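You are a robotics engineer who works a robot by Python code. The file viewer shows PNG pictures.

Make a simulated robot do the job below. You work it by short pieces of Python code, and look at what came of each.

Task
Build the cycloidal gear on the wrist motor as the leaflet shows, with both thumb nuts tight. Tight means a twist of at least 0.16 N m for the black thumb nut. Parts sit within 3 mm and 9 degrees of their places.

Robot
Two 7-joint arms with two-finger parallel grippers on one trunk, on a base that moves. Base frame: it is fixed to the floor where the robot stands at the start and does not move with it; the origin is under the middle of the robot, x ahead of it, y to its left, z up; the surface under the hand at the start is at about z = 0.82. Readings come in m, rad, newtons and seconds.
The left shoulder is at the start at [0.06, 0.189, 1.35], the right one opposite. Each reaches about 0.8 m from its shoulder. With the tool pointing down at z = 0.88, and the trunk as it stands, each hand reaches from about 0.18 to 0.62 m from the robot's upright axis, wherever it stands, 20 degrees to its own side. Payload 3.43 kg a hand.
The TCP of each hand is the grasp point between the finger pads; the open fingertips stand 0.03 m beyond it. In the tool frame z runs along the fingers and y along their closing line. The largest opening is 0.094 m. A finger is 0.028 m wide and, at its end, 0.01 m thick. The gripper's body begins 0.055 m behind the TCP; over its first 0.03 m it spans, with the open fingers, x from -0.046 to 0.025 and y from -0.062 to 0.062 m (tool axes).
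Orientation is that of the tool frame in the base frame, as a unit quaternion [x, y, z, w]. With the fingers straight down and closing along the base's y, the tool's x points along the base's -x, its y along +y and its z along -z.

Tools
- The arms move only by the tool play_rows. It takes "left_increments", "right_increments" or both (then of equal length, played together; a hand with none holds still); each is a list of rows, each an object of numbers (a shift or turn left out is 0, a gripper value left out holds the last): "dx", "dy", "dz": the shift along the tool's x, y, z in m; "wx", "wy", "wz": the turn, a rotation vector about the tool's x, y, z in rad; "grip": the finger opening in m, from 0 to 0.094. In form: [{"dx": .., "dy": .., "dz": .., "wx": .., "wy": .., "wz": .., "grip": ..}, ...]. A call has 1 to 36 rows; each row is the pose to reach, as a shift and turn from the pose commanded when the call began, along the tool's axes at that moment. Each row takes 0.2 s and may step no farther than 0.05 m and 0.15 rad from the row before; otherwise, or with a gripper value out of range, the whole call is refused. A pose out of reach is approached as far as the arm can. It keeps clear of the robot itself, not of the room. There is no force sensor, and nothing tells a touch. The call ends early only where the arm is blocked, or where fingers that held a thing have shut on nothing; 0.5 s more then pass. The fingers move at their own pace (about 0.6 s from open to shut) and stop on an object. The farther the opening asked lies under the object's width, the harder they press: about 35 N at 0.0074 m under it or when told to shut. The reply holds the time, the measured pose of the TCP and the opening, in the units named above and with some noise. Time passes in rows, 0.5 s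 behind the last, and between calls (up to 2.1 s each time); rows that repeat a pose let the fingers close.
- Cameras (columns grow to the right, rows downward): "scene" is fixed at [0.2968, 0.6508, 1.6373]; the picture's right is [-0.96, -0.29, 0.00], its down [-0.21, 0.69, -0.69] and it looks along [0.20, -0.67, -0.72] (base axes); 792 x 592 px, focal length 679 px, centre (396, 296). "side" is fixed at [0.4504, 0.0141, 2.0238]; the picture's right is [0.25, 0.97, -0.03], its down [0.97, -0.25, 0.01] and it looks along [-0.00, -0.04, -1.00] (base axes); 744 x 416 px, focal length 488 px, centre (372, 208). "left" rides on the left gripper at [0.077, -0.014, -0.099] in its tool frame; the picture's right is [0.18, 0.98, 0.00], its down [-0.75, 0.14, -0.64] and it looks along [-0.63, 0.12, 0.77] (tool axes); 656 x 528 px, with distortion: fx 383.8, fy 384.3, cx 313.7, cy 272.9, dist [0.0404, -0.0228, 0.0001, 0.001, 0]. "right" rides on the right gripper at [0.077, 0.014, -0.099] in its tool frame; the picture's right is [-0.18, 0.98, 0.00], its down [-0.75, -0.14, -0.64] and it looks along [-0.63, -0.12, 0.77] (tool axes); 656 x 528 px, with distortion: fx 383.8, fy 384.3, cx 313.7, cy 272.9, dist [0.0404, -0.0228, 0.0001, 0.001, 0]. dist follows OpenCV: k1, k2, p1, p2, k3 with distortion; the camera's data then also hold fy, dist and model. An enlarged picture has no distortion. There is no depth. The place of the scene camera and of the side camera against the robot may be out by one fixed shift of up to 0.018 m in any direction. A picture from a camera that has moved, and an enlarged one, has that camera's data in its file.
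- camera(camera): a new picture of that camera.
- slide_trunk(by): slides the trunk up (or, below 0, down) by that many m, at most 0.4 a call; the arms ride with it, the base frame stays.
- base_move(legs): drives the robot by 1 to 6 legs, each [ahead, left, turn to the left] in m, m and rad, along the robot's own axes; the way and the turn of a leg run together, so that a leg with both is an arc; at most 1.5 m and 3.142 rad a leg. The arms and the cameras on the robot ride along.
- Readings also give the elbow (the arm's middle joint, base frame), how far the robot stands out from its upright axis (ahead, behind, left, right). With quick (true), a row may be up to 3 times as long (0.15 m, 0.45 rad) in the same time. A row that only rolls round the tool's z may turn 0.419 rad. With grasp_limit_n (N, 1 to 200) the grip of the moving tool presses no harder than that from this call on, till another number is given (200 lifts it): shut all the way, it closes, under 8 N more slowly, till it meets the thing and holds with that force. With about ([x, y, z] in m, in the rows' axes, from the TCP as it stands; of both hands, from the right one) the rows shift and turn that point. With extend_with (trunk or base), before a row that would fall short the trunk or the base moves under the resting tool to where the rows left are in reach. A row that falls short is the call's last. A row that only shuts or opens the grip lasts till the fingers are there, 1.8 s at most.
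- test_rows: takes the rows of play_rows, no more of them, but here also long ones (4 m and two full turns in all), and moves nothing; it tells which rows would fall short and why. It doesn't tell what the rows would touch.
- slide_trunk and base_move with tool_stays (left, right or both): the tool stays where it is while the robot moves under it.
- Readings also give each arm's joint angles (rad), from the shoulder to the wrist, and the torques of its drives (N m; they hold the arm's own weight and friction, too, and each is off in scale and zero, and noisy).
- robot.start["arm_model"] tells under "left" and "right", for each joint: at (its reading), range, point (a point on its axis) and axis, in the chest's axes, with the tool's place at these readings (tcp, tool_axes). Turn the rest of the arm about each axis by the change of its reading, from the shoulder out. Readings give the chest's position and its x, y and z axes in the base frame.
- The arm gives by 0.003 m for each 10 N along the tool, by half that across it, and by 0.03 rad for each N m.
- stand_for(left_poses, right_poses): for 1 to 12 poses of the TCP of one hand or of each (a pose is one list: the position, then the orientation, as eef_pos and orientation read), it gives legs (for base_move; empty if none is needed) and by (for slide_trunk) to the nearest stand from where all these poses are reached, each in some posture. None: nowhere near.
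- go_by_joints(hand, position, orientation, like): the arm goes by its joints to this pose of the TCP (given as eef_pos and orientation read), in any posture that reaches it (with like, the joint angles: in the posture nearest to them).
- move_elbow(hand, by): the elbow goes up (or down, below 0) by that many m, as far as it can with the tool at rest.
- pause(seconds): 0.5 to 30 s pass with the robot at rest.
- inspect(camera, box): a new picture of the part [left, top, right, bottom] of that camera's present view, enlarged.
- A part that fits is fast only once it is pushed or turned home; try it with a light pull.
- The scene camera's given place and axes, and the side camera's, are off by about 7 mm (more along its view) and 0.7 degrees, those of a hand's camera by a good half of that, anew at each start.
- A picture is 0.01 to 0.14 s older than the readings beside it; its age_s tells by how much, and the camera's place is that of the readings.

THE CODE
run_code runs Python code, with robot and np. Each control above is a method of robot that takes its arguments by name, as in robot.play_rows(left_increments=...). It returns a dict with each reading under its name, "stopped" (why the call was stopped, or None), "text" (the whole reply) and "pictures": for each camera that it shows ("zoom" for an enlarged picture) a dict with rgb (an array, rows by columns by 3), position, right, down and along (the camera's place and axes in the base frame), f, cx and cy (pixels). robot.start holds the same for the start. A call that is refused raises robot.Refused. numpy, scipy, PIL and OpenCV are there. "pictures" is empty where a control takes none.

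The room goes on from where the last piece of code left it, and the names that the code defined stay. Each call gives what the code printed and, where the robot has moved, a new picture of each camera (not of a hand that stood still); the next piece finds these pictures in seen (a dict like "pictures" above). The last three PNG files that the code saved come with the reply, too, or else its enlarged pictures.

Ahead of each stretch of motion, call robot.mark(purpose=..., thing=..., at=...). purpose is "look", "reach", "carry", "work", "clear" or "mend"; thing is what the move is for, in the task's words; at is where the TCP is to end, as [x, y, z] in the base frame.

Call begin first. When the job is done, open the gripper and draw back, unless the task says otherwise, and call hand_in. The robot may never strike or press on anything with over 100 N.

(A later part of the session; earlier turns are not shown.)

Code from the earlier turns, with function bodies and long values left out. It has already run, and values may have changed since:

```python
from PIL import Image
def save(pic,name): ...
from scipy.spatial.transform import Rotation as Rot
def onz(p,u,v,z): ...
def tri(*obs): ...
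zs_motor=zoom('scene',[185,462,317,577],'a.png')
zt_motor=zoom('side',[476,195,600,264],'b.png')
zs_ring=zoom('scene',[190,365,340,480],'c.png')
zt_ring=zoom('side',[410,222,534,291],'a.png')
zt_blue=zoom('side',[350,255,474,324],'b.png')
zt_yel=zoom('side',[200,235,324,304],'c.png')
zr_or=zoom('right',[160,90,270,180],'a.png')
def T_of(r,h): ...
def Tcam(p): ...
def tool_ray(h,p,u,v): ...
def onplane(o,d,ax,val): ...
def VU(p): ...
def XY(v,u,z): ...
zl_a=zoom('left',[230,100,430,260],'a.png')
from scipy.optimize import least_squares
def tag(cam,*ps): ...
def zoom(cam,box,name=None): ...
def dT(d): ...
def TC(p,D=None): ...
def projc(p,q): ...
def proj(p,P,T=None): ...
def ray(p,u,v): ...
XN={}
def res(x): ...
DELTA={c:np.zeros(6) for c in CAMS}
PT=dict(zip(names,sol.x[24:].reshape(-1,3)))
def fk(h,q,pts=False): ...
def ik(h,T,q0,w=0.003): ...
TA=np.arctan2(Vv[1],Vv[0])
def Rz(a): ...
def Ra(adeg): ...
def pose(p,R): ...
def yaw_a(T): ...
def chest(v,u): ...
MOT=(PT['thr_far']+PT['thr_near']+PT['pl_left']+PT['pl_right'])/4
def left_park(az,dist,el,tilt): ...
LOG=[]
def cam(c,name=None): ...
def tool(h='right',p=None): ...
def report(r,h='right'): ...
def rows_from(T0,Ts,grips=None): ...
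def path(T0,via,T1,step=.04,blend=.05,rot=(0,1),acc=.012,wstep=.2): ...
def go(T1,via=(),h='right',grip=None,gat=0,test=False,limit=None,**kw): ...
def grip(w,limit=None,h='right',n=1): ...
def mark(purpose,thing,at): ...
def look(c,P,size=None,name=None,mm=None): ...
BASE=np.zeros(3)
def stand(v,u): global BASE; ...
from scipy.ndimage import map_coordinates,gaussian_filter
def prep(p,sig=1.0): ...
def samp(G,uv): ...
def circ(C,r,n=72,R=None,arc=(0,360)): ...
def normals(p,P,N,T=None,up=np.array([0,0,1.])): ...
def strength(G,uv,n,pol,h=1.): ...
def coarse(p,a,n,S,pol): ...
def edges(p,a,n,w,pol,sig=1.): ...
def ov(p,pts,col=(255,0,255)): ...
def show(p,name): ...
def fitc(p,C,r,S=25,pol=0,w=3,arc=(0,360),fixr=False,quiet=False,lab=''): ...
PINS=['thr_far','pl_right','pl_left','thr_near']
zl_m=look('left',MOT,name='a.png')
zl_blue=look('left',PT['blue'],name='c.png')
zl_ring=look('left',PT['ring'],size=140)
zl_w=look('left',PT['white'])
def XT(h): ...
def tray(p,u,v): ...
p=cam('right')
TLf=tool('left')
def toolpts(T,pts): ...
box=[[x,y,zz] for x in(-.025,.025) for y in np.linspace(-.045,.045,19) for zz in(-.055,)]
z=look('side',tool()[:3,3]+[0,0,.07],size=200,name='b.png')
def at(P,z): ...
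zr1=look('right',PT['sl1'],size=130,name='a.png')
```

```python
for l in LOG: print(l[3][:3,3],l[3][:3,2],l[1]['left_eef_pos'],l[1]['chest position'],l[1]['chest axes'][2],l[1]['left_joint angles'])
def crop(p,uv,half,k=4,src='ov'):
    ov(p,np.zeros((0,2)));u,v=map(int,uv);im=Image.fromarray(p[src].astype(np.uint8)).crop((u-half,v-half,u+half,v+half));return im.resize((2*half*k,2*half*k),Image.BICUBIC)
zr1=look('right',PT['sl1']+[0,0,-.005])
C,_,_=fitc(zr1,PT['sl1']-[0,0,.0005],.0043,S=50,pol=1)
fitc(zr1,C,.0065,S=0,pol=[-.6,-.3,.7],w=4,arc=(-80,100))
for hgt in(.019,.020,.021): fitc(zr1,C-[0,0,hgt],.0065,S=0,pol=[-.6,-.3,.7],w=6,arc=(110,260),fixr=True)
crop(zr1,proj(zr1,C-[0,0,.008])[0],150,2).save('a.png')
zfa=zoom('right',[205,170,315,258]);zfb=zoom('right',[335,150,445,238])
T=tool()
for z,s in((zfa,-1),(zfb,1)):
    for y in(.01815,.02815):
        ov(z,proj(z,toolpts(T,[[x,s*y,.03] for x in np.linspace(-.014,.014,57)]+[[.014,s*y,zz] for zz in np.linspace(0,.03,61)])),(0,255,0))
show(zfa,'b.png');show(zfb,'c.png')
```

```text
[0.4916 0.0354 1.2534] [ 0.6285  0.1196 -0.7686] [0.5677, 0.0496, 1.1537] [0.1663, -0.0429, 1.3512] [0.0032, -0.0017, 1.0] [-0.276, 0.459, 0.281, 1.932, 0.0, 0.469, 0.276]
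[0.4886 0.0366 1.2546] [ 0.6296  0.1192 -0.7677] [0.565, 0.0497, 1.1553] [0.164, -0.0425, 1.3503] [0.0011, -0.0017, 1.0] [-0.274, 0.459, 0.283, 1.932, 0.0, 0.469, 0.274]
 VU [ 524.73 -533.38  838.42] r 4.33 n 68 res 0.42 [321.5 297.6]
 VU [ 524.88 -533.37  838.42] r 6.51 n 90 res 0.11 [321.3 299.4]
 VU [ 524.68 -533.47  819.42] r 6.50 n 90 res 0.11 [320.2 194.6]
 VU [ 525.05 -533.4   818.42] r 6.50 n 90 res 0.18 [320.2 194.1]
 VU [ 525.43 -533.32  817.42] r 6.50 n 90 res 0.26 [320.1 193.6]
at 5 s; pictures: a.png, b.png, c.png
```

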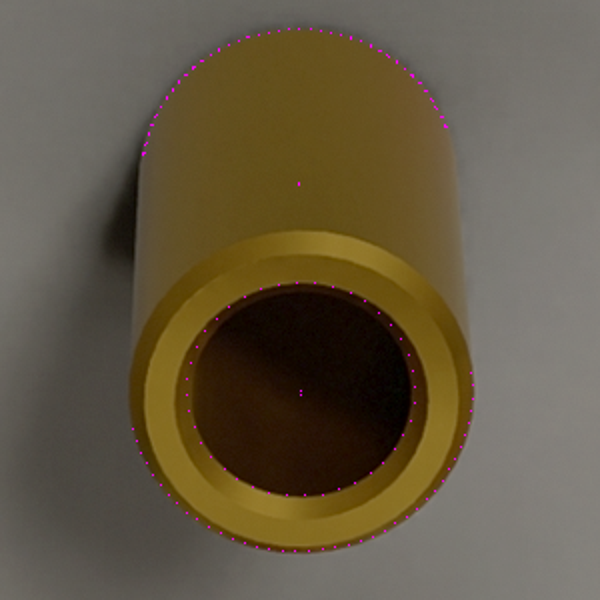

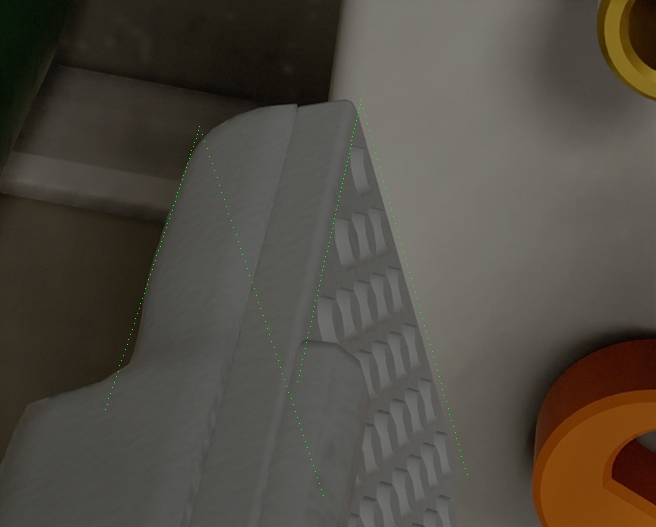

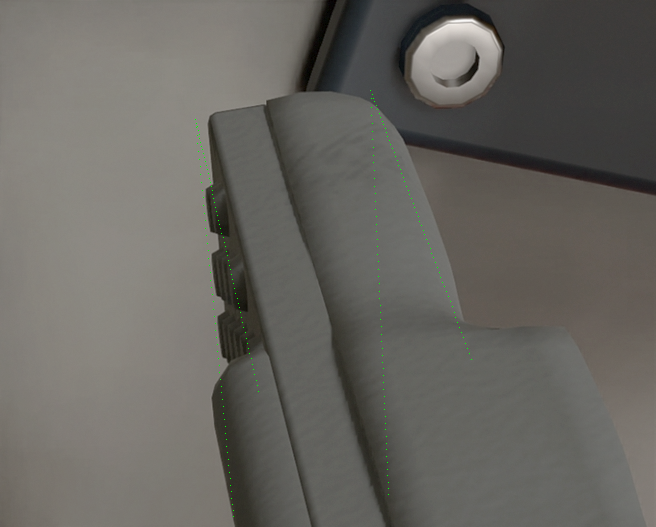

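```python
print(VU(tool()[:3,3]))
CMD={'right':tool('right'),'left':tool('left')}
def go(T1,via=(),h='right',grip=None,gat=0,test=False,limit=None,meas=False,tail=(),**kw):
    T0=CMD[h]
    if meas: T1=T0@np.linalg.inv(tool(h))@T1
    Ts=path(T0,via,T1,**kw);g=[None]*len(Ts)
    if grip is not None: g[min(int(gat*len(Ts)),len(Ts)-1)]=grip
    for w in tail: Ts.append(Ts[-1]);g.append(w)
    a={h+'_increments':rows_from(T0,Ts,g)}
    if test: return robot.test_rows(**a)['text']
    if limit: a['grasp_limit_n']=limit
    r=robot.play_rows(**a);CMD[h]=T1;T=report(r,h);print('  err',np.round(VU(T[:3,3]-T1[:3,3])*1000,2))
    if r['stopped']: print(r['text']);CMD[h]=T
    return r
PT['sl1']=C+[0,0,.0005]
r=go(pose(at(C,.858),22),step=.02,acc=.008,grip=.028)
zr2=look('right',C);C2,_,_=fitc(zr2,C,.0065,S=30,pol=[-.6,-.3,.7],w=4,arc=(-80,100));show(zr2,'a.png')
print(np.linalg.inv(tool())@np.r_[C2,1])
```

```text
[ 0.5215 -0.533   0.9075]
t 6.8 stop None VU [ 0.5233 -0.5318  0.858 ] a 21.92 zaxis [0.0006 0.0015] read-cam [-0.0001 -0.0015  0.0002] w 0.0284
  q [1.216, 1.395, 0.504, 0.803, 0.003, 0.438, -1.353] tq [-0.62, -15.04, -8.01, -3.72, 0.01, 0.03, -0.01] base [0.1637, -0.0399, -0.002] [0.1641, -0.0425, 1.3503]
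  err [-1.48  1.55 -0.03]
 VU [ 524.   -532.02  838.42] r 6.55 n 85 res 0.29 [352.1 256. ]
[-0.0006 -0.0005  0.0196  1.    ]
at 7 s; pictures: scene, right, side, a.png
```

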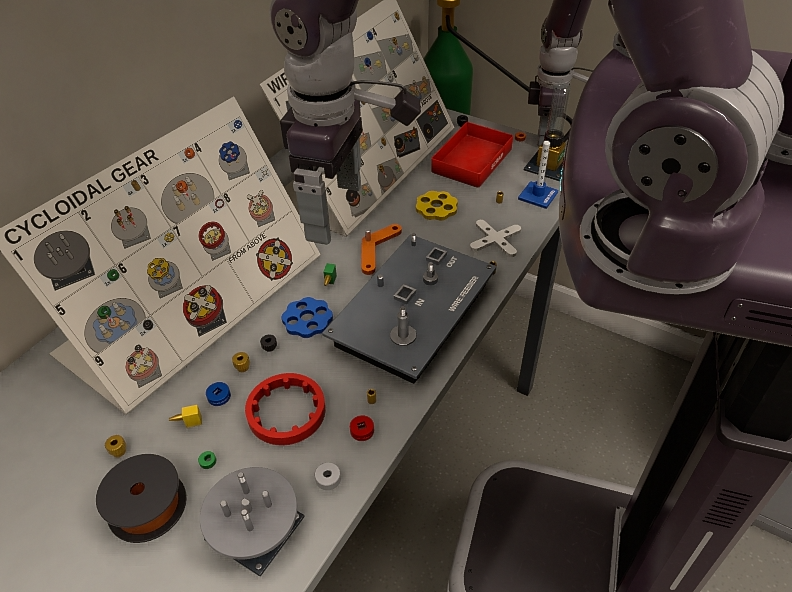

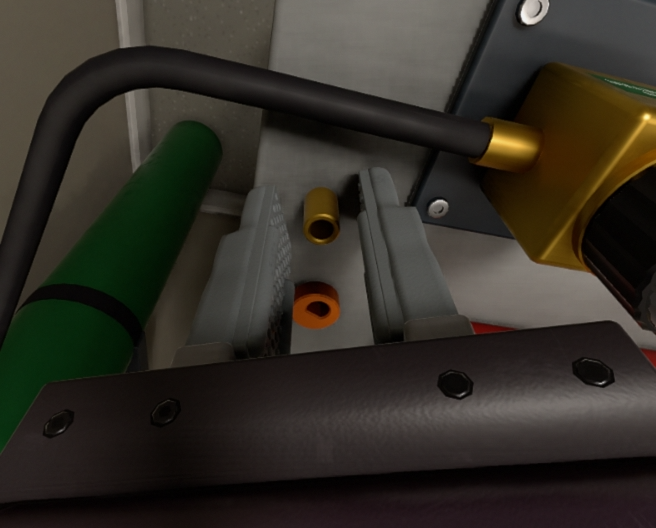

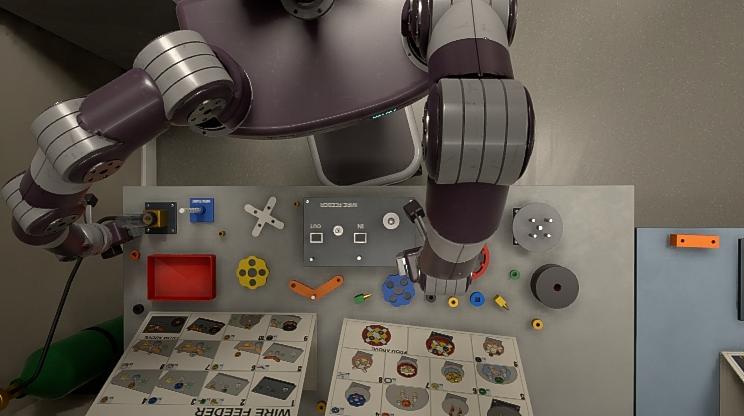

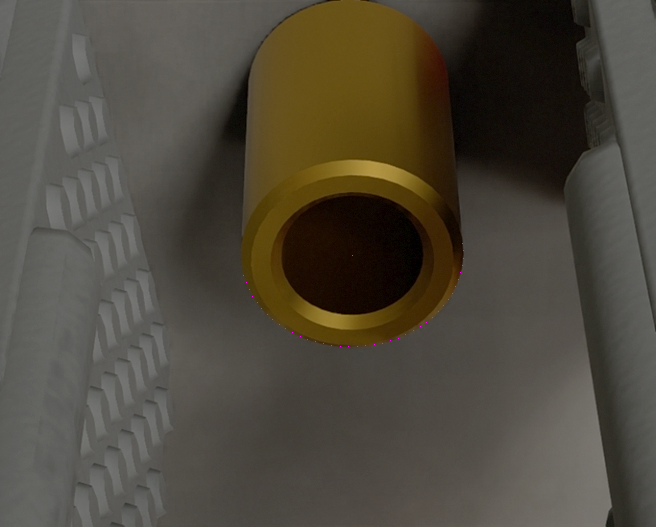

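```python
def fixp(p,c):
    p['cam']=c
    if c in CMD: p['T0']=CMD[c]@XN[c];p['cmd']=CMD[c].copy()
    return p
def cam(c,name=None):
    p=fixp(robot.camera(camera=c)['pictures'][c],c)
    if name: save(p,name)
    return p
def zoom(c,box,name=None):
    p=fixp(robot.inspect(camera=c,box=[int(round(b)) for b in box])['pictures']['zoom'],c)
    if name: save(p,name)
    return p
BR=[-.6,-.3,.7]
def fit_model(p,curves,x0,sig,w0=6,iters=4,draw=True):
    """curves(x)-> list of (P,N,pol); x0 prior, sig prior sd"""
    x=np.array(x0,float);x0=np.array(x0,float);sig=np.array(sig,float);ps=p if isinstance(p,list) else [p]
    for it in range(iters):
        E=[]
        for q in ps:
            for P,N,pol in curves(x,q):
                a,n=normals(q,P,N);e,ok,m=edges(q,a,n,max(2,w0/(1.7**it)),pol);E.append((e,n,ok))
        def f(y):
            A=[proj(q,c[0]) for q in ps for c in curves(y,q)]
            return np.concatenate([np.sum((a-e)*n,1)[ok] for a,(e,n,ok) in zip(A,E)])
        wt=np.ones(len(f(x)))
        for k in range(3):
            s=least_squares(lambda y:np.r_[f(y)*wt,(y-x0)/sig],x,x_scale=sig);x=s.x;wt=1/np.sqrt(1+(f(x)/(1.5 if it==0 else .5))**2)
    if draw:
        for q in ps:
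            for c in curves(x,q): ov(q,proj(q,c[0][::2]))
    return x,np.median(np.abs(f(x))),len(f(x))
def azim(p,C):
    d=C-TC(p)[:3,3];return np.degrees(np.arctan2(d[1],d[0]))
HS=.0193
def sleeve(p,C,S=30,sz=.002):
    C=np.array(C,float);az=azim(p,C)
    def cv(x,q): return [(*circ(x[:3],.0065,60,arc=(az-75,az+75)),BR),(*circ(x[:3]+[x[3],x[4],-HS],.0065,60,arc=(az+105,az+255)),BR)]
    x0=np.r_[C,0,0];cs=cv(x0,p);a,n=normals(p,np.vstack([c[0] for c in cs]),np.vstack([c[1] for c in cs]))
    x0[:3]=onz(p,*(proj(p,C)[0]+coarse(p,a,n,S,BR)),C[2])
    x,rs,n=fit_model(p,cv,x0,[.002,.002,sz,.0005,.0005]);print('sleeve VU',np.round(VU(x[:3])*1000,2),'lean',np.round(x[3:]*1000,2),'res %.2f'%rs,n,'tool',np.round(intool(x[:3],p)*1000,2));return x
def intool(P,p=None):
    T=CMD['right'] if p is None or 'cmd' not in p else p['cmd'];return (P-T[:3,3])@T[:3,:3]
zr2=look('right',C-[0,0,.008]);x=sleeve(zr2,C)
r=grip(0,20)
zr3=look('right',C-[0,0,.008]);x=sleeve(zr3,x[:3]);show(zr3,'a.png')
```

```text
sleeve VU [ 524.73 -533.76  839.52] lean [ 0.02 -0.09] res 0.15 120 tool [ 0.15 -0.35 18.48]
t 8.0 stop None VU [ 0.5237 -0.5341  0.8572] a 21.87 zaxis [-0.0037  0.0041] read-cam [0.0001 0.0007 0.0003] w 0.0119
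  q [1.215, 1.403, 0.497, 0.796, -0.002, 0.45, -1.347] tq [-0.04, -15.85, -8.05, -3.02, -0.08, 0.19, -0.01] base [0.1637, -0.0399, -0.002] [0.1641, -0.0425, 1.3502]
sleeve VU [ 524.47 -533.05  840.25] lean [-0.05 -0.44] res 0.39 93 tool [ 0.12  0.4  17.75]
at 8 s; pictures: scene, right, side, a.png
```

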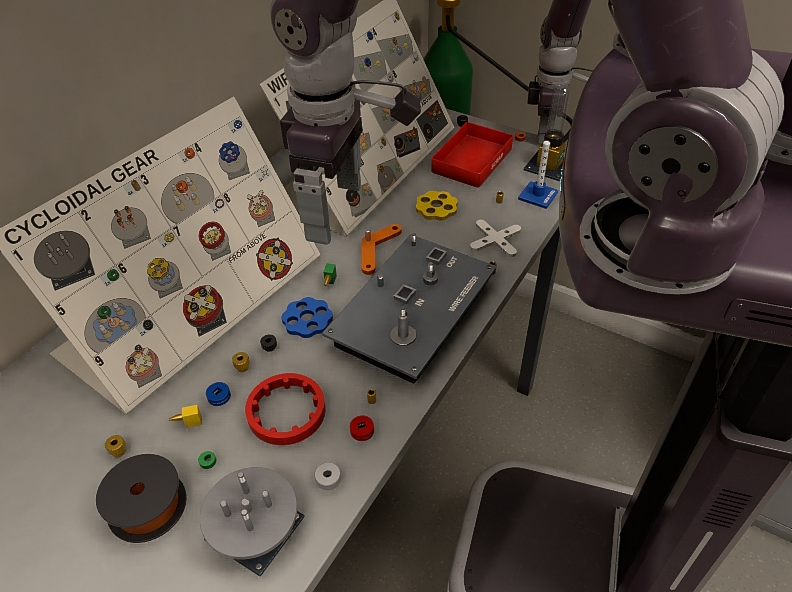

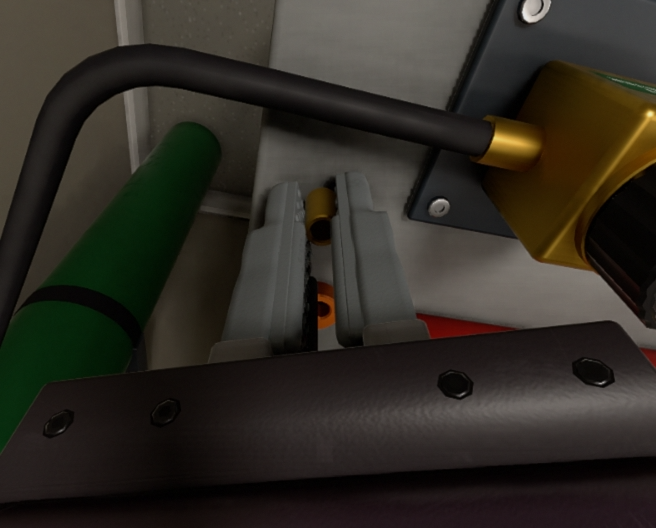

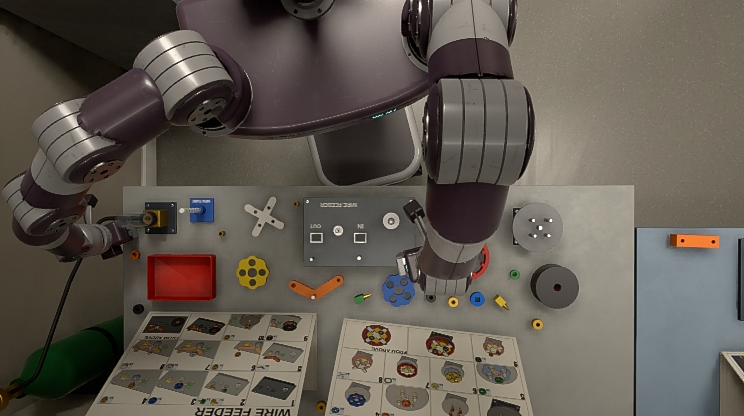

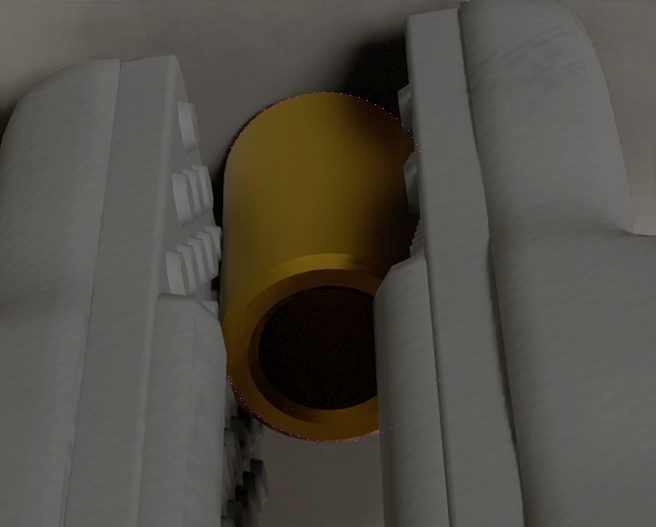

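```python
def fkw(r,h='right'):
    C=np.eye(4);u,_,vt=np.linalg.svd(np.array(r['chest axes']).T);C[:3,:3]=u@vt;C[:3,3]=r['chest position'];return C@fk(h,r[h+'_joint angles'])
def brief(T): return np.round(np.r_[VU(T[:3,3])*1000,yaw_a(T),VU(T[:3,2])[:2]*1000],1)
for l in LOG: print('fk',brief(fkw(l[1])),'read',brief(T_of(l[1],'right')),'cam',brief(l[2]@np.linalg.inv(XN['right'])))
def report(r,h='right'):
    p=cam(h);T=tool(h,p);LOG.append((h,{k:v for k,v in r.items() if k!='pictures'},T@XN[h],CMD[h].copy(),p))
    print('t',r['t'],'stop',r['stopped'],'w',r[h+'_gripper_width'],'cmd',brief(CMD[h]))
    print('   fk',brief(fkw(r,h))-brief(CMD[h]),'read',brief(T_of(r,h))-brief(CMD[h]),'cam',brief(T)-brief(CMD[h]))
    print('   q',r[h+'_joint angles'],'tq',r[h+'_joint torques'])
    return T
def go(T1,via=(),h='right',grip=None,gat=0,test=False,limit=None,tail=(),**kw):
    T0=CMD[h]
    Ts=path(T0,via,T1,**kw);g=[None]*len(Ts)
    if grip is not None: g[min(int(gat*len(Ts)),len(Ts)-1)]=grip
    for w in tail: Ts.append(Ts[-1]);g.append(w)
    a={h+'_increments':rows_from(T0,Ts,g)}
    if test: return robot.test_rows(**a)['text']
    if limit: a['grasp_limit_n']=limit
    r=robot.play_rows(**a);CMD[h]=T1;T=report(r,h)
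    if r['stopped']: print(r['text']);CMD[h]=T_of(r,h)
    return r
def stand(v,u):
    global BASE
    d=Rz(-BASE[2])@(XY(v,u,0)-[BASE[0],BASE[1],0]);B0=pose([BASE[0],BASE[1],0],Rz(BASE[2]))
    r=robot.base_move(legs=[[float(d[0]),float(d[1]),0.0]]);BASE=np.array(r['robot x, y, heading']);B1=pose([BASE[0],BASE[1],0],Rz(BASE[2]))
    for h in CMD: CMD[h]=B1@np.linalg.inv(B0)@CMD[h]
    report(r);print('base',BASE,VU(np.r_[BASE[:2],0]));return r
mark('carry','sleeve',at(PT['pl_left'],.909))
Tc=pose(XY(.56,-.20,1.06),25)
print(go(Tc,via=[at(CMD['right'][:3,3],1.10)],test=True,blend=.04))
```

```text
fk [ 649.4 -432.8 1095.5   14.2   -3.7    1.2] read [ 650.5 -434.4 1093.4   14.2   -2.4    1.4] cam [ 651.5 -434.2 1093.4   14.3   -4.4    1.8]
fk [ 520.6 -531.8  909.2   22.     4.    -1.5] read [ 520.3 -533.6  906.6   21.9    0.6   -1.9] cam [ 521.5 -533.   907.5   21.9    3.5   -1.4]
fk [ 522.7 -531.8  859.4   21.9    2.3   -0.3] read [ 523.5 -533.3  858.2   21.9   -1.9   -0.6] cam [ 523.3 -531.8  858.    21.9    0.6    1.5]
fk [ 522.9 -532.1  858.8   21.9   -2.9    3.5] read [ 523.6 -533.4  857.5   21.9   -3.8    5.1] cam [ 523.7 -534.1  857.2   21.9   -3.7    4.1]
every row is in reach
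at 8 s; pictures: scene, side
```

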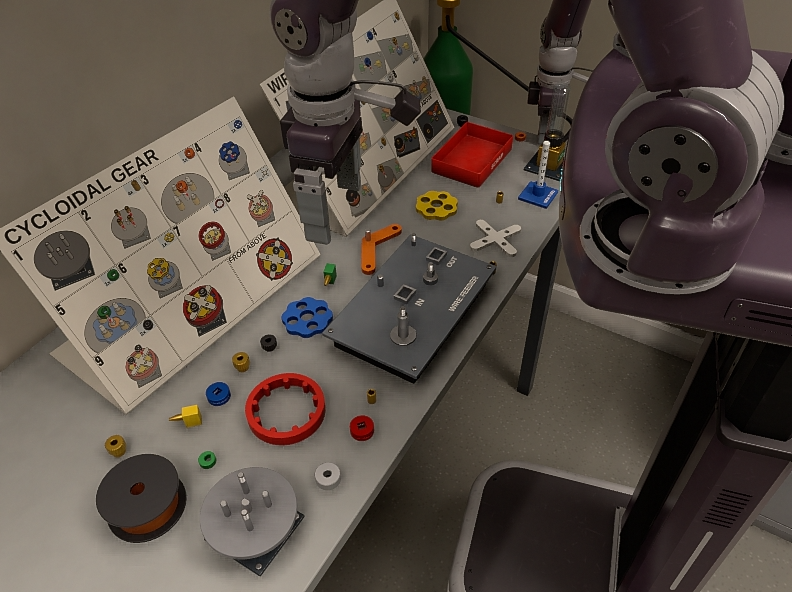

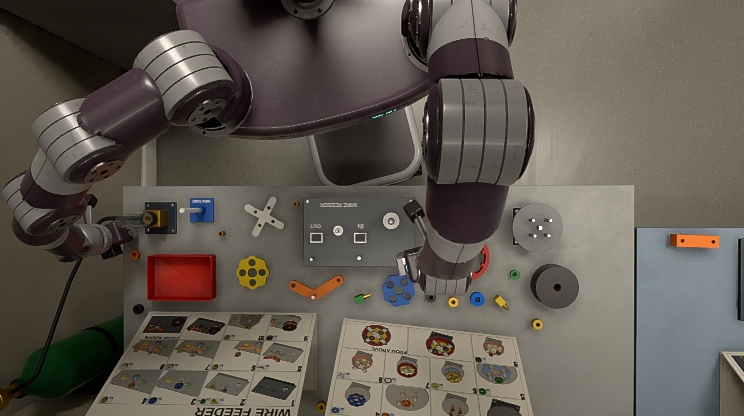

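```python
ORI={}
def fixp(p,c):
    p['cam']=c
    if c in CMD:
        T=CMD[c].copy()
        if c in ORI: T[:3,:3]=ORI[c]
        p['T0']=T@XN[c];p['cmd']=T
    return p
def report(r,h='right'):
    for k in CMD: ORI[k]=Rot.from_matrix([fkw(r,k)[:3,:3],tool(k)[:3,:3]]).mean().as_matrix()
    p=cam(h);T=tool(h,p);LOG.append((h,{k:v for k,v in r.items() if k!='pictures'},T@XN[h],CMD[h].copy(),p))
    print('t',r['t'],'stop',r['stopped'],'w',r[h+'_gripper_width'],'cmd',brief(CMD[h]))
    print('   fk',brief(fkw(r,h))-brief(CMD[h]),'read',brief(T_of(r,h))-brief(CMD[h]),'cam',brief(T)-brief(CMD[h]))
    print('   q',r[h+'_joint angles'],'tq',r[h+'_joint torques'])
    return T
r=go(Tc,via=[at(CMD['right'][:3,3],1.10)],blend=.04,rot=(.4,1))
TL=left_park(-28,.34,13,55);qL,e=ik('left',np.linalg.inv(chest(.167,.26))@TL,np.array([1.2,.9,.6,1.9,-1.2,-.9,0]))
TL0=TL.copy();TL0[:3,3]-=XY(0,.26,0)
mark('clear','wrist motor',TL0[:3,3])
r=robot.go_by_joints(hand='left',position=TL0[:3,3].tolist(),orientation=Rot.from_matrix(TL0[:3,:3]).as_quat().tolist(),like=qL.tolist());CMD['left']=TL0;report(r,'left')
```

```text
t 12.0 stop None w 0.0118 cmd [ 560. -200. 1060.   25.    0.    0.]
   fk [-1.7  1.   1.   0.1 -1.5 -3.3] read [-1.   0.6 -2.1  0.1 -5.7 -2. ] cam [-0.7  1.6 -1.4  0.2 -6.4 -1.5]
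   q [0.354, 0.323, 0.874, 1.782, -0.016, 0.164, -0.529] tq [0.72, -9.98, -7.48, -2.07, -0.03, 0.0, -0.02]
t 14.7 stop None w 0.0939 cmd [ 324.8  293.6  970.8  -33.   687.  -446.1]
   fk [-1.5  1.9 -1.2  0.   2.3 -2.4] read [ 0.1 -0.4 -1.4  0.   1.5 -4.1] cam [ 1.3  0.6 -1.3  0.3  3.1 -1. ]
   q [1.297, 1.101, 0.745, 1.789, -1.724, -0.787, -0.607] tq [-0.06, -9.26, -3.76, 2.17, -0.45, -0.77, 0.04]
at 15 s; pictures: scene, right, left, side
```

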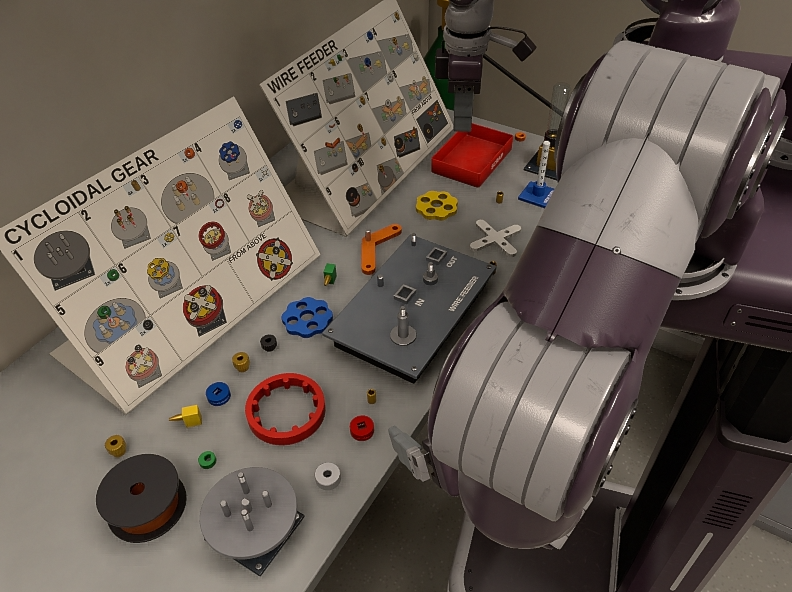

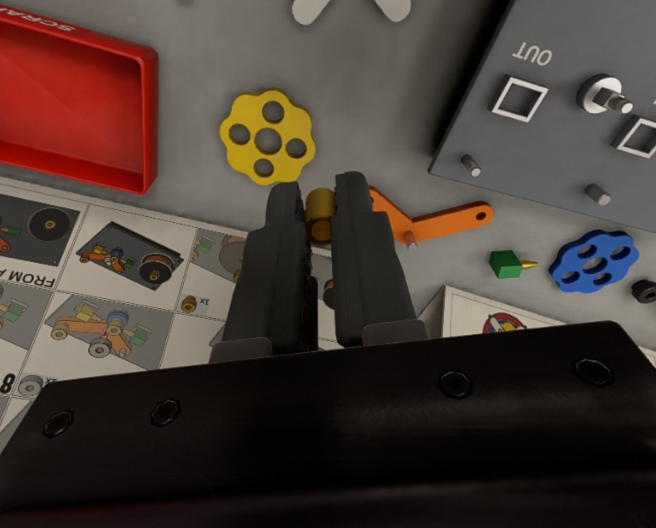

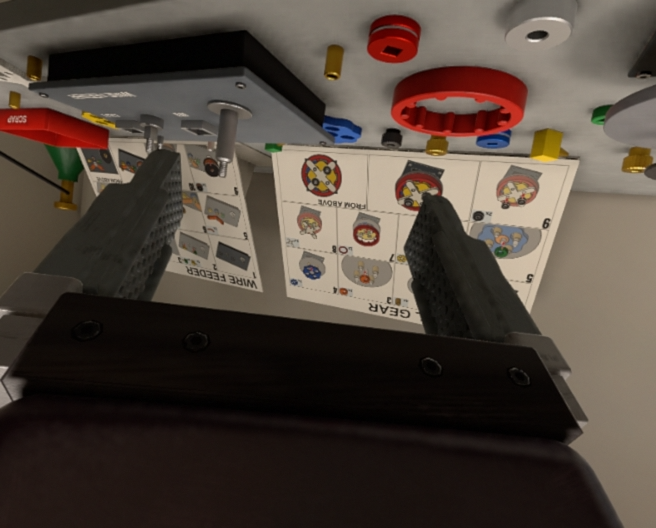

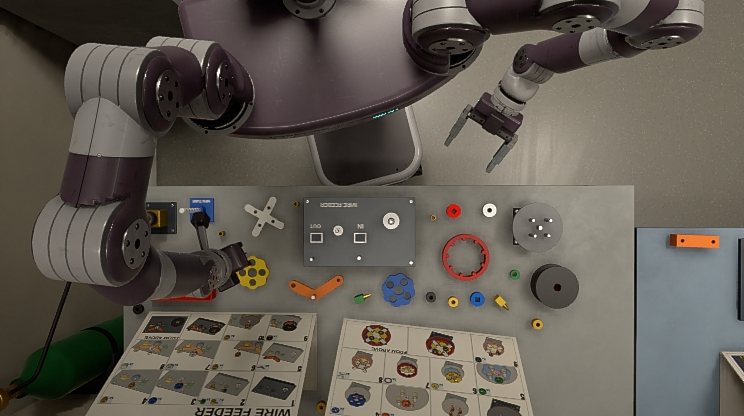

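```python
def ang(a): return np.array([np.cos(np.radians(a)+TA),np.sin(np.radians(a)+TA),0])
def aof(d): return np.degrees(np.arctan2(d[1],d[0])-TA)
def outline(p,C,pol,r0=.030,r1=.045):
    th=np.arange(0,360,2.);rr=np.arange(r0,r1,.00003);out=[]
    for t in th:
        uv=proj(p,C+rr[:,None]*ang(t));g=samp(prep(p),uv)@np.array(pol);d=g[12:]-g[:-12];out.append(rr[6+d.argmax()])
    return th,np.array(out)
zr_y2=look('right',PT['yel'],size=135)
for p,n,a0,pol in((zr_y2,'yel',1,BR),(zt_yel,'yel',1,BR),(zt_blue,'blue',57,[.7,0,-.7]),(zl_blue,'blue',57,[.7,0,-.7])):
    Cc,_,_=fitc(p,PT[n]-[0,0,.0005],.0116,pol=1,S=30,lab=n+' centre')
    Hs=[fitc(p,Cc+.0244*ang(a0+90*k),.009,pol=1,S=6,lab='   hole')[0] for k in range(4)]
    Cm=np.mean(Hs,0);print('  angles',[round((aof(h-Cm))%90,2) for h in Hs],[round(np.linalg.norm(h-Cm)*1000,2) for h in Hs],VU(Cm-Cc)*1000)
    th,ro=outline(p,Cm,pol);az=aof(Cm-TC(p)[:3,3]);m=np.abs((th-az+180)%360-180)<68
    A=np.c_[np.ones(m.sum()),np.cos(np.radians(8*th[m])),np.sin(np.radians(8*th[m]))];c=np.linalg.lstsq(A,ro[m],rcond=None)[0]
    print('  lobe at',np.degrees(np.arctan2(c[2],c[1]))/8%45,'r',ro[m].min(),ro[m].max())
show(zr_y2,'a.png')
z=look('left',PT['nut1'],size=110,name='b.png')
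z=zoom('left',[470,155,600,270],'c.png')
rp=[(323,104),(399,123),(442,184),(437,259),(385,313),(309,320),(247,277),(227,205),(257,137)]
for p in(zt_ring,zs_ring,zl_ring):
    Q=np.array([fitc(p,onz(zt_ring,u,v,.839),.0035,S=10,pol=[-1,0,0],quiet=True,fixr=True)[0] for u,v in rp]);Cr=Q.mean(0)
    print('ring',VU(Cr),[round(aof(q-Cr)%40,1) for q in Q],np.round(np.linalg.norm(Q-Cr,axis=1)*1000,1))
```

```text
yel centre VU [ 618.75 -230.22  828.  ] r 11.74 n 86 res 0.19 [311.7 267.6]
   hole VU [ 643.27 -229.74  828.  ] r 9.01 n 88 res 0.19 [289.7 394.7]
   hole VU [ 618.22 -205.66  828.  ] r 8.99 n 89 res 0.11 [447.4 300.2]
   hole VU [ 594.22 -230.69  828.  ] r 8.99 n 86 res 0.10 [335.9 128.2]
   hole VU [ 619.26 -254.78  828.  ] r 9.01 n 89 res 0.18 [173.2 234.1]
  angles [np.float64(1.11), np.float64(1.22), np.float64(1.11), np.float64(1.21)] [np.float64(24.53), np.float64(24.56), np.float64(24.53), np.float64(24.56)] [-0.01    0.0053  0.    ]
  lobe at 1.1036409374239604 r 0.03701999999999971 0.04145999999999953
yel centre VU [ 617.42 -227.36  828.  ] r 11.82 n 90 res 0.20 [314.5 226.7]
   hole VU [ 641.98 -226.9   828.  ] r 9.07 n 90 res 0.18 [316.  286.4]
   hole VU [ 616.97 -202.9   828.  ] r 9.09 n 90 res 0.11 [373.4 225.8]
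   hole VU [ 592.98 -227.83  828.  ] r 9.09 n 90 res 0.18 [313.  167.3]
   hole VU [ 617.95 -251.84  828.  ] r 9.07 n 90 res 0.19 [255.7 227.8]
  angles [np.float64(1.1), np.float64(1.17), np.float64(1.08), np.float64(1.13)] [np.float64(24.52), np.float64(24.47), np.float64(24.5), np.float64(24.48)] [ 0.0507 -0.0087  0.    ]
  lobe at 1.084929052532567 r 0.036959999999999715 0.04148999999999953
blue centre VU [659.41 132.36 828.01] r 12.15 n 90 res 0.10 [291.4 212.7]
   hole VU [672.83 152.82 828.01] r 9.38 n 90 res 0.10 [342. 246.]
   hole VU [638.96 145.76 828.01] r 9.38 n 90 res 0.19 [324.3 162.5]
   hole VU [646.03 111.88 828.01] r 9.37 n 90 res 0.20 [240.7 179.6]
   hole VU [679.86 118.95 828.01] r 9.35 n 90 res 0.19 [258.4 262.8]
  angles [np.float64(56.76), np.float64(56.76), np.float64(56.81), np.float64(56.75)] [np.float64(24.47), np.float64(24.46), np.float64(24.46), np.float64(24.44)] [ 0.01   -0.0121  0.    ]
  lobe at 34.256627455077904 r 0.03707999999999971 0.04142999999999954
blue centre VU [660.33 132.13 828.01] r 11.90 n 79 res 0.28 [325.1 269.4]
   hole VU [673.64 152.53 828.01] r 9.14 n 79 res 0.29 [409.1 374.1]
   hole VU [639.85 145.43 828.01] r 9.15 n 80 res 0.28 [425.9 199.3]
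   hole VU [647.04 111.65 828.01] r 9.14 n 79 res 0.30 [235.4 158. ]
   hole VU [680.85 118.76 828.01] r 9.14 n 79 res 0.30 [227.6 336.9]
  angles [np.float64(56.95), np.float64(56.94), np.float64(56.93), np.float64(56.96)] [np.float64(24.38), np.float64(24.45), np.float64(24.39), np.float64(24.46)] [ 0.0169 -0.0339  0.    ]
  lobe at 34.46124024645188 r 0.036959999999999715 0.04142999999999954
ring [0.578  0.2938 0.839 ] [np.float64(25.8), np.float64(25.6), np.float64(25.9), np.float64(24.9), np.float64(27.2), np.float64(26.3), np.float64(26.2), np.float64(26.1), np.float64(25.8)] [43.7 43.7 43.2 43.1 43.1 43.8 43.6 43.7 43.7]
ring [0.5771 0.2948 0.839 ] [np.float64(26.2), np.float64(25.8), np.float64(25.6), np.float64(25.3), np.float64(25.2), np.float64(25.0), np.float64(24.8), np.float64(26.0), np.float64(26.7)] [43.6 43.6 43.7 43.8 43.7 43.  42.9 42.4 43.5]
ring [0.5784 0.293  0.839 ] [np.float64(26.3), np.float64(25.5), np.float64(25.2), np.float64(27.6), np.float64(27.1), np.float64(26.9), np.float64(26.4), np.float64(26.4), np.float64(26.4)] [43.6 43.  42.9 42.9 43.1 43.3 43.8 43.7 43.6]
at 15 s; pictures: a.png, b.png, c.png
```

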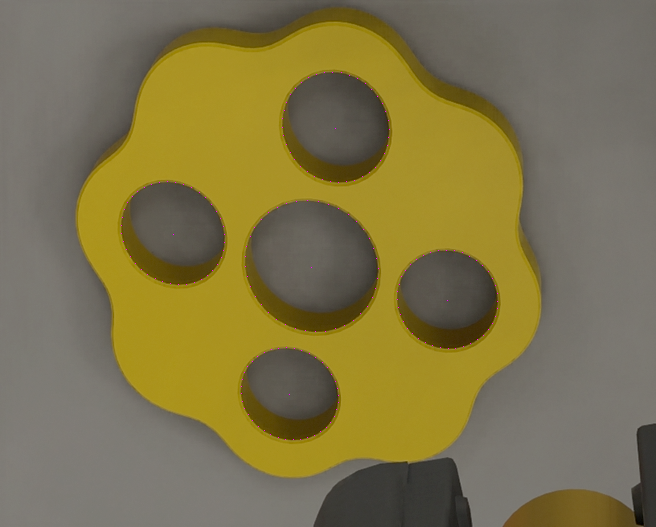

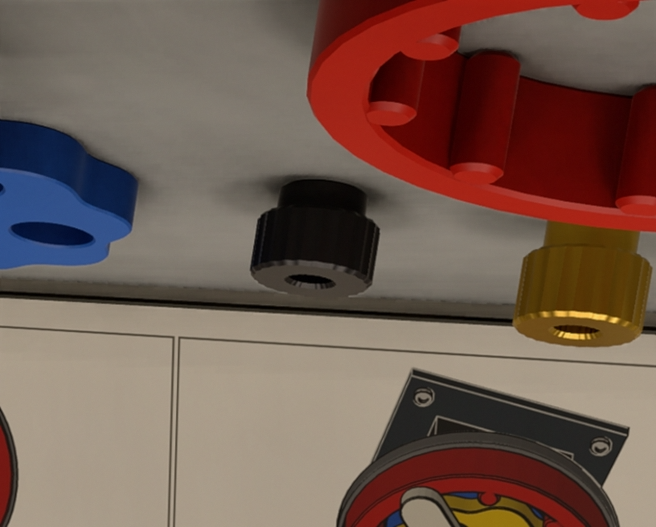

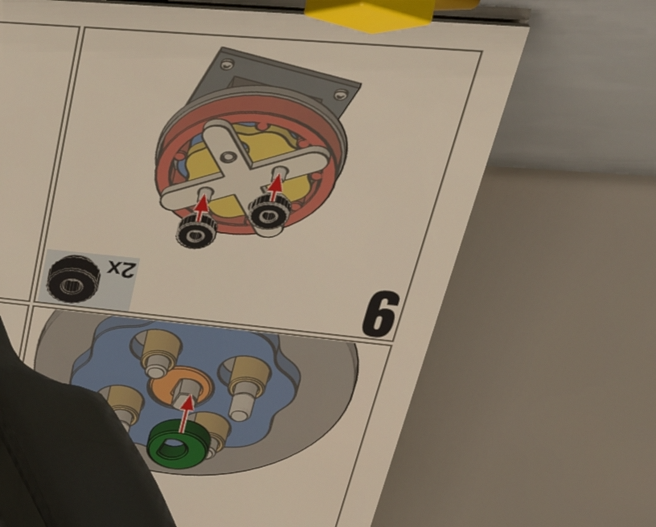

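```python
mark('carry','sleeve',at(PT['pl_left'],.907))
r=stand(.167,.26)
r=go(pose(at(PT['pl_left'],.944),45),via=[at(PT['pl_left'],1.0)],blend=.04,rot=(0,.8))
def motor(p,S=40,M0=None,use=PINS,a0=0):
    M0=MOT if M0 is None else M0
    def tops(x): return [np.r_[x[:2],0]+.0245*ang(PA[n]+x[3])+[0,0,x[2]+PZ[n]] for n in use]
    def cv(x,q): return [(*circ(c,.003,40),0) for c in tops(x)]
    x0=np.r_[M0[:2],M0[2],a0];cs=cv(x0,p);a,n=normals(p,np.vstack([c[0] for c in cs]),np.vstack([c[1] for c in cs]))
    x0[:3]=onz(p,*(proj(p,x0[:3])[0]+coarse(p,a,n,S,0)),x0[2])
    x,rs,n=fit_model(p,cv,x0,[.002,.002,.002,.5],w0=4);print('motor',np.round(VU(x[:3])*1000,2),'ang %.2f res %.2f'%(x[3],rs),n);return x,dict(zip(use,tops(x)))
PA={'pl_left':45,'thr_near':135,'pl_right':225,'thr_far':315};PZ={'pl_left':0,'pl_right':0,'thr_near':.0118,'thr_far':.0118}
MOT[2]=.8961
zr=look('right',MOT,size=230,name='a.png');zl=look('left',MOT,name='b.png')
```

```text
t 17.1 stop None w 0.0118 cmd [ 559.2   57.8 1060.    25.2    0.     0. ]
   fk [-3.1  5.   1.4  0.2 -2.3 -5.4] read [-1.9  4.6 -0.9  0.3 -3.1 -3.2] cam [-1.9  3.2 -0.3  0.2 -3.6 -5.4]
   q [0.353, 0.333, 0.84, 1.808, -0.017, 0.164, -0.527] tq [0.62, -10.02, -7.98, -2.46, -0.12, 0.14, 0.03]
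base [0.2254 0.2091 0.001 ] [0.1672 0.258  0.    ]
t 21.0 stop None w 0.0118 cmd [521.9 471.7 944.   45.    0.    0. ]
   fk [-3.3  3.7  0.1  0.1 -3.5 -2.8] read [-1.5  2.3 -1.4  0.2 -5.2 -3. ] cam [-2.   4.1 -1.2  0.  -6.8 -2.4]
   q [-0.74, 1.122, 0.515, 1.011, 0.009, 0.496, 0.197] tq [0.09, -16.37, -8.84, -3.58, -0.07, 0.16, -0.05]
at 21 s; pictures: scene, right, left, side, a.png, b.png
```

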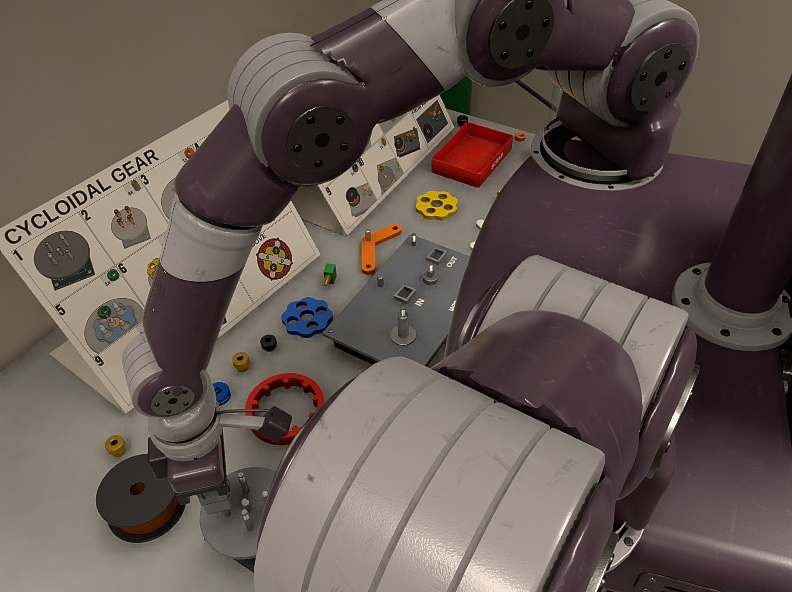

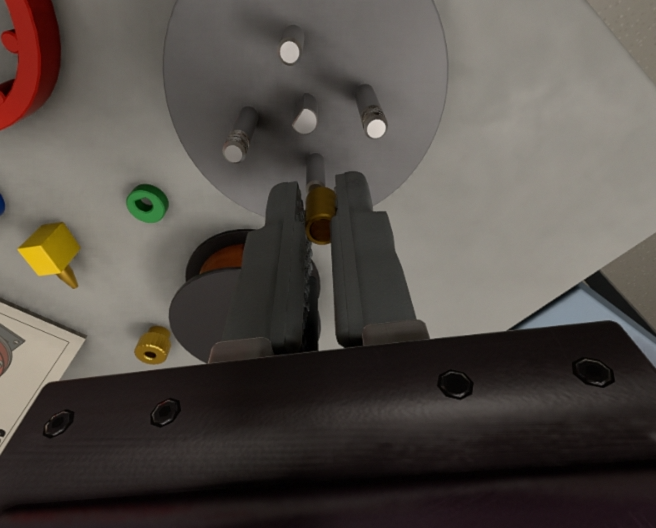

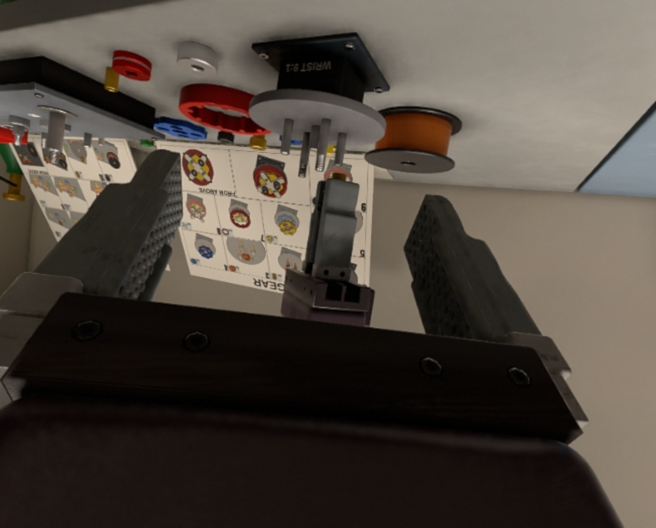

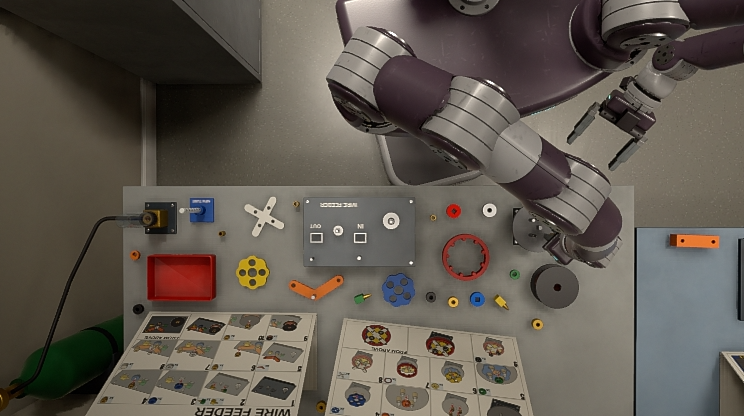

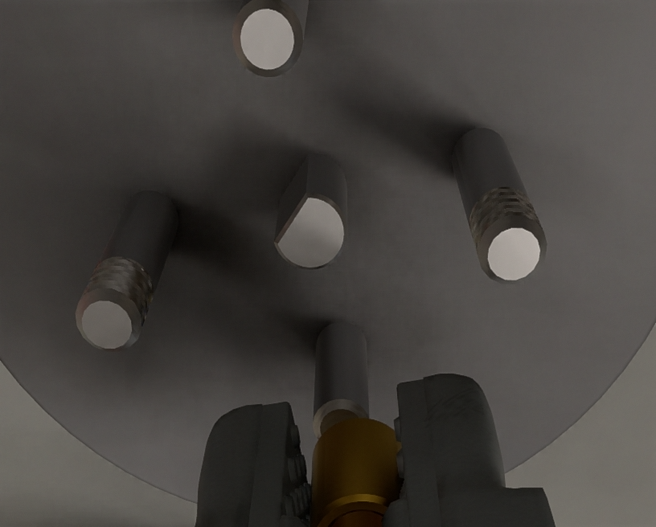

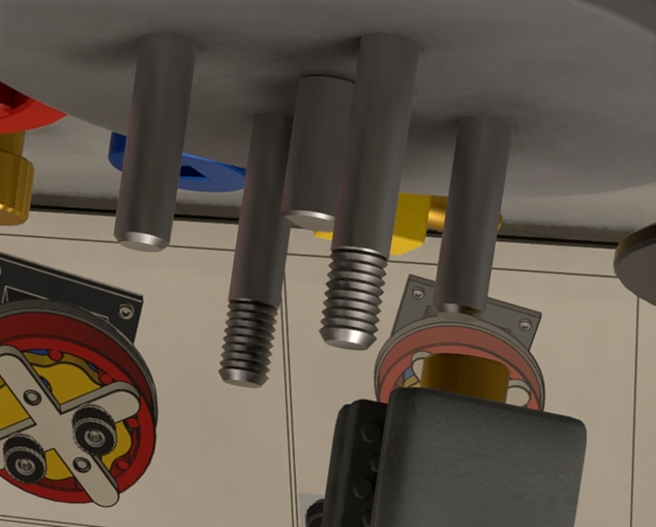

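```python
def normals(p,P,N,Tg=None):
    a=proj(p,P);Tg=np.cross([0,0,1.],N) if Tg is None else Tg
    t=proj(p,P+1e-4*Tg)-a;n=np.c_[t[:,1],-t[:,0]];n/=np.linalg.norm(n,axis=1)[:,None]
    s=np.sign(np.sum(n*(proj(p,P+1e-4*N)-a),1));return a,n*s[:,None]
def fit_model(p,curves,x0,sig,w0=6,iters=4,draw=True,S=0):
    x=np.array(x0,float);x0=np.array(x0,float);sig=np.array(sig,float);ps=p if isinstance(p,list) else [p]
    if S:
        q=ps[0];cs=curves(x,q);an=[normals(q,c[0],c[1],*c[3:]) for c in cs]
        sh=coarse(q,np.vstack([a for a,n in an]),np.vstack([n for a,n in an]),S,cs[0][2] if all(np.all(np.array(c[2])==np.array(cs[0][2])) for c in cs) else 0)
        o,d=ray(q,*(proj(q,x[:3])[0]+sh))
        x[:3]=o+d*(x[2]-o[2])/d[2] if abs(d[2])>.5 else o+d*np.linalg.norm(x[:3]-o);x0=x.copy()
    for it in range(iters):
        E=[]
        for q in ps:
            for c in curves(x,q):
                a,n=normals(q,c[0],c[1],*c[3:]);e,ok,m=edges(q,a,n,max(2,w0/(1.7**it)),c[2]);E.append((e,n,ok))
        def f(y):
            A=[proj(q,c[0]) for q in ps for c in curves(y,q)]
            return np.concatenate([np.sum((a-e)*n,1)[ok] for a,(e,n,ok) in zip(A,E)])
        wt=np.ones(len(f(x)))
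        for k in range(3):
            s=least_squares(lambda y:np.r_[f(y)*wt,(y-x0)/sig],x,x_scale=sig);x=s.x;wt=1/np.sqrt(1+(f(x)/(1.5 if it==0 else .5))**2)
    if draw:
        for q in ps:
            for c in curves(x,q): ov(q,proj(q,c[0][::2]))
    return x,np.median(np.abs(f(x))),len(f(x))
EZ=np.array([0,0,1.])
def sil(p,C,r,z0,z1,pol=0,sides=(-1,1),n=14):
    d=C-TC(p)[:3,3];d[2]=0;L=np.linalg.norm(d);d/=L;t=np.cross(EZ,d);out=[]
    for s in sides:
        N=s*t*np.sqrt(1-(r/L)**2)-d*r/L
        out.append((np.array([at(C,z)+r*N for z in np.linspace(z0,z1,n)]),np.tile(N,(n,1)),pol,np.tile(EZ,(n,1))))
    return out
def tops(x): return {n:np.r_[x[:2],x[2]+PZ[n]]+.0245*ang(PA[n]+x[3]) for n in PINS}
def motor(p,S=40,M0=None,use=PINS,plate=None):
    M0=MOT if M0 is None else M0
    def cv(x,q):
        t=tops(x);return [(*circ(t[n],.003,40),-1) for n in use]
    x,rs,n=fit_model(p,cv,np.r_[M0[:3],0],[.002,.002,.002,.5],w0=6,S=S);print('motor',np.round(VU(x[:3])*1000,2),'ang %.2f res %.2f'%(x[3],rs),n);return x
def motorL(p,S=40,use=PINS,top=('thr_near','thr_far','pl_right'),zr=(-.008,-.002),M0=None):
    def cv(x,q):
        t=tops(x);az=azim(q,x[:3]);c=[]
        for n in use: c+=sil(q,t[n],.004,x[2]+zr[0],x[2]+zr[1])
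        for n in top: c.append((*circ(t[n],.003,24,arc=(az-70,az+70)),0))
        return c
    x,rs,n=fit_model(p,cv,np.r_[(MOT if M0 is None else M0)[:3],0],[.002,.002,.002,.2],w0=5,S=S);print('motorL',np.round(VU(x[:3])*1000,2),'ang %.2f res %.2f'%(x[3],rs),n);return x
def lat(p,P):
    d=P-TC(p)[:3,3];d[2]=0;return np.cross(EZ,d/np.linalg.norm(d))
def cylL(p,B,r,hh,pol=0,S=25,ch=.0006):
    """B: guess of bottom centre; returns lateral and vertical offset from it"""
    t=lat(p,B);az=azim(p,B)
    def cv(x,q): return sil(q,x[:3],r,x[2]+ch+.0003,x[2]+hh,pol)+[(*circ(x[:3],r-ch,24,arc=(az+115,az+245)),pol)]
    x,rs,n=fit_model(p,cv,B,[.0005,.0005,.002],w0=5,S=S);print('cylL lateral %.2f up %.2f res %.2f'%((x-B)@t*1000,(x-B)[2]*1000,rs),n,'lat dir',VU(t));return x
def showL(p,name):
    ov(p,np.zeros((0,2)));Image.fromarray(p['ov'][::-1,::-1]).save(name)
zr=zoom('right',[195,20,415,197]);xm=motor(zr,use=['thr_far','thr_near','pl_right'])
zh=look('right',toolpts(CMD['right'],[0,0,.027]))
def sleeve_held(p,ct):
    C=toolpts(p['cmd'],ct);az=azim(p,C)
    def cv(x,q): return [(*circ(x[:3],.0065,50,arc=(az-75,az+15)),BR),(*circ(x[:3]+[x[3],x[4],-HS],.0065,60,arc=(az+130,az+255)),BR)]
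    x,rs,n=fit_model(p,cv,np.r_[C,0,0],[.001,.001,.00003,.0005,.0005],w0=8);B=x[:3]+[x[3],x[4],-HS-.0006]
    print('held top',np.round(intool(x[:3],p)*1000,2),'bottom',np.round(intool(B,p)*1000,2),'res %.2f'%rs,n);return B
B=sleeve_held(zh,[0,0,.0185]);d=B-tops(xm)['pl_left'];print('offset VU',VU(d)*1000,'lateral',d@lat(zl,B)*1000)
xl=motorL(zl);cylL(zl,tops(xl)['pl_left']+[0,0,.009],.0065,.005,BR)
show(zr,'a.png');showL(zl,'b.png');show(zh,'c.png')
```

```text
motor [504.75 451.49 899.07] ang -0.06 res 0.20 118
held top [ 0.14  0.41 18.5 ] bottom [ 0.09  0.01 38.4 ] res 0.43 105
offset VU [-0.4348  2.7314  6.5281] lateral 2.3191737869165423
motorL [505.35 450.52 896.64] ang -0.12 res 0.38 161
cylL lateral 2.26 up -1.38 res 0.24 30 lat dir [ 0.414   0.9103 -0.    ]
at 21 s; pictures: a.png, b.png, c.png
```

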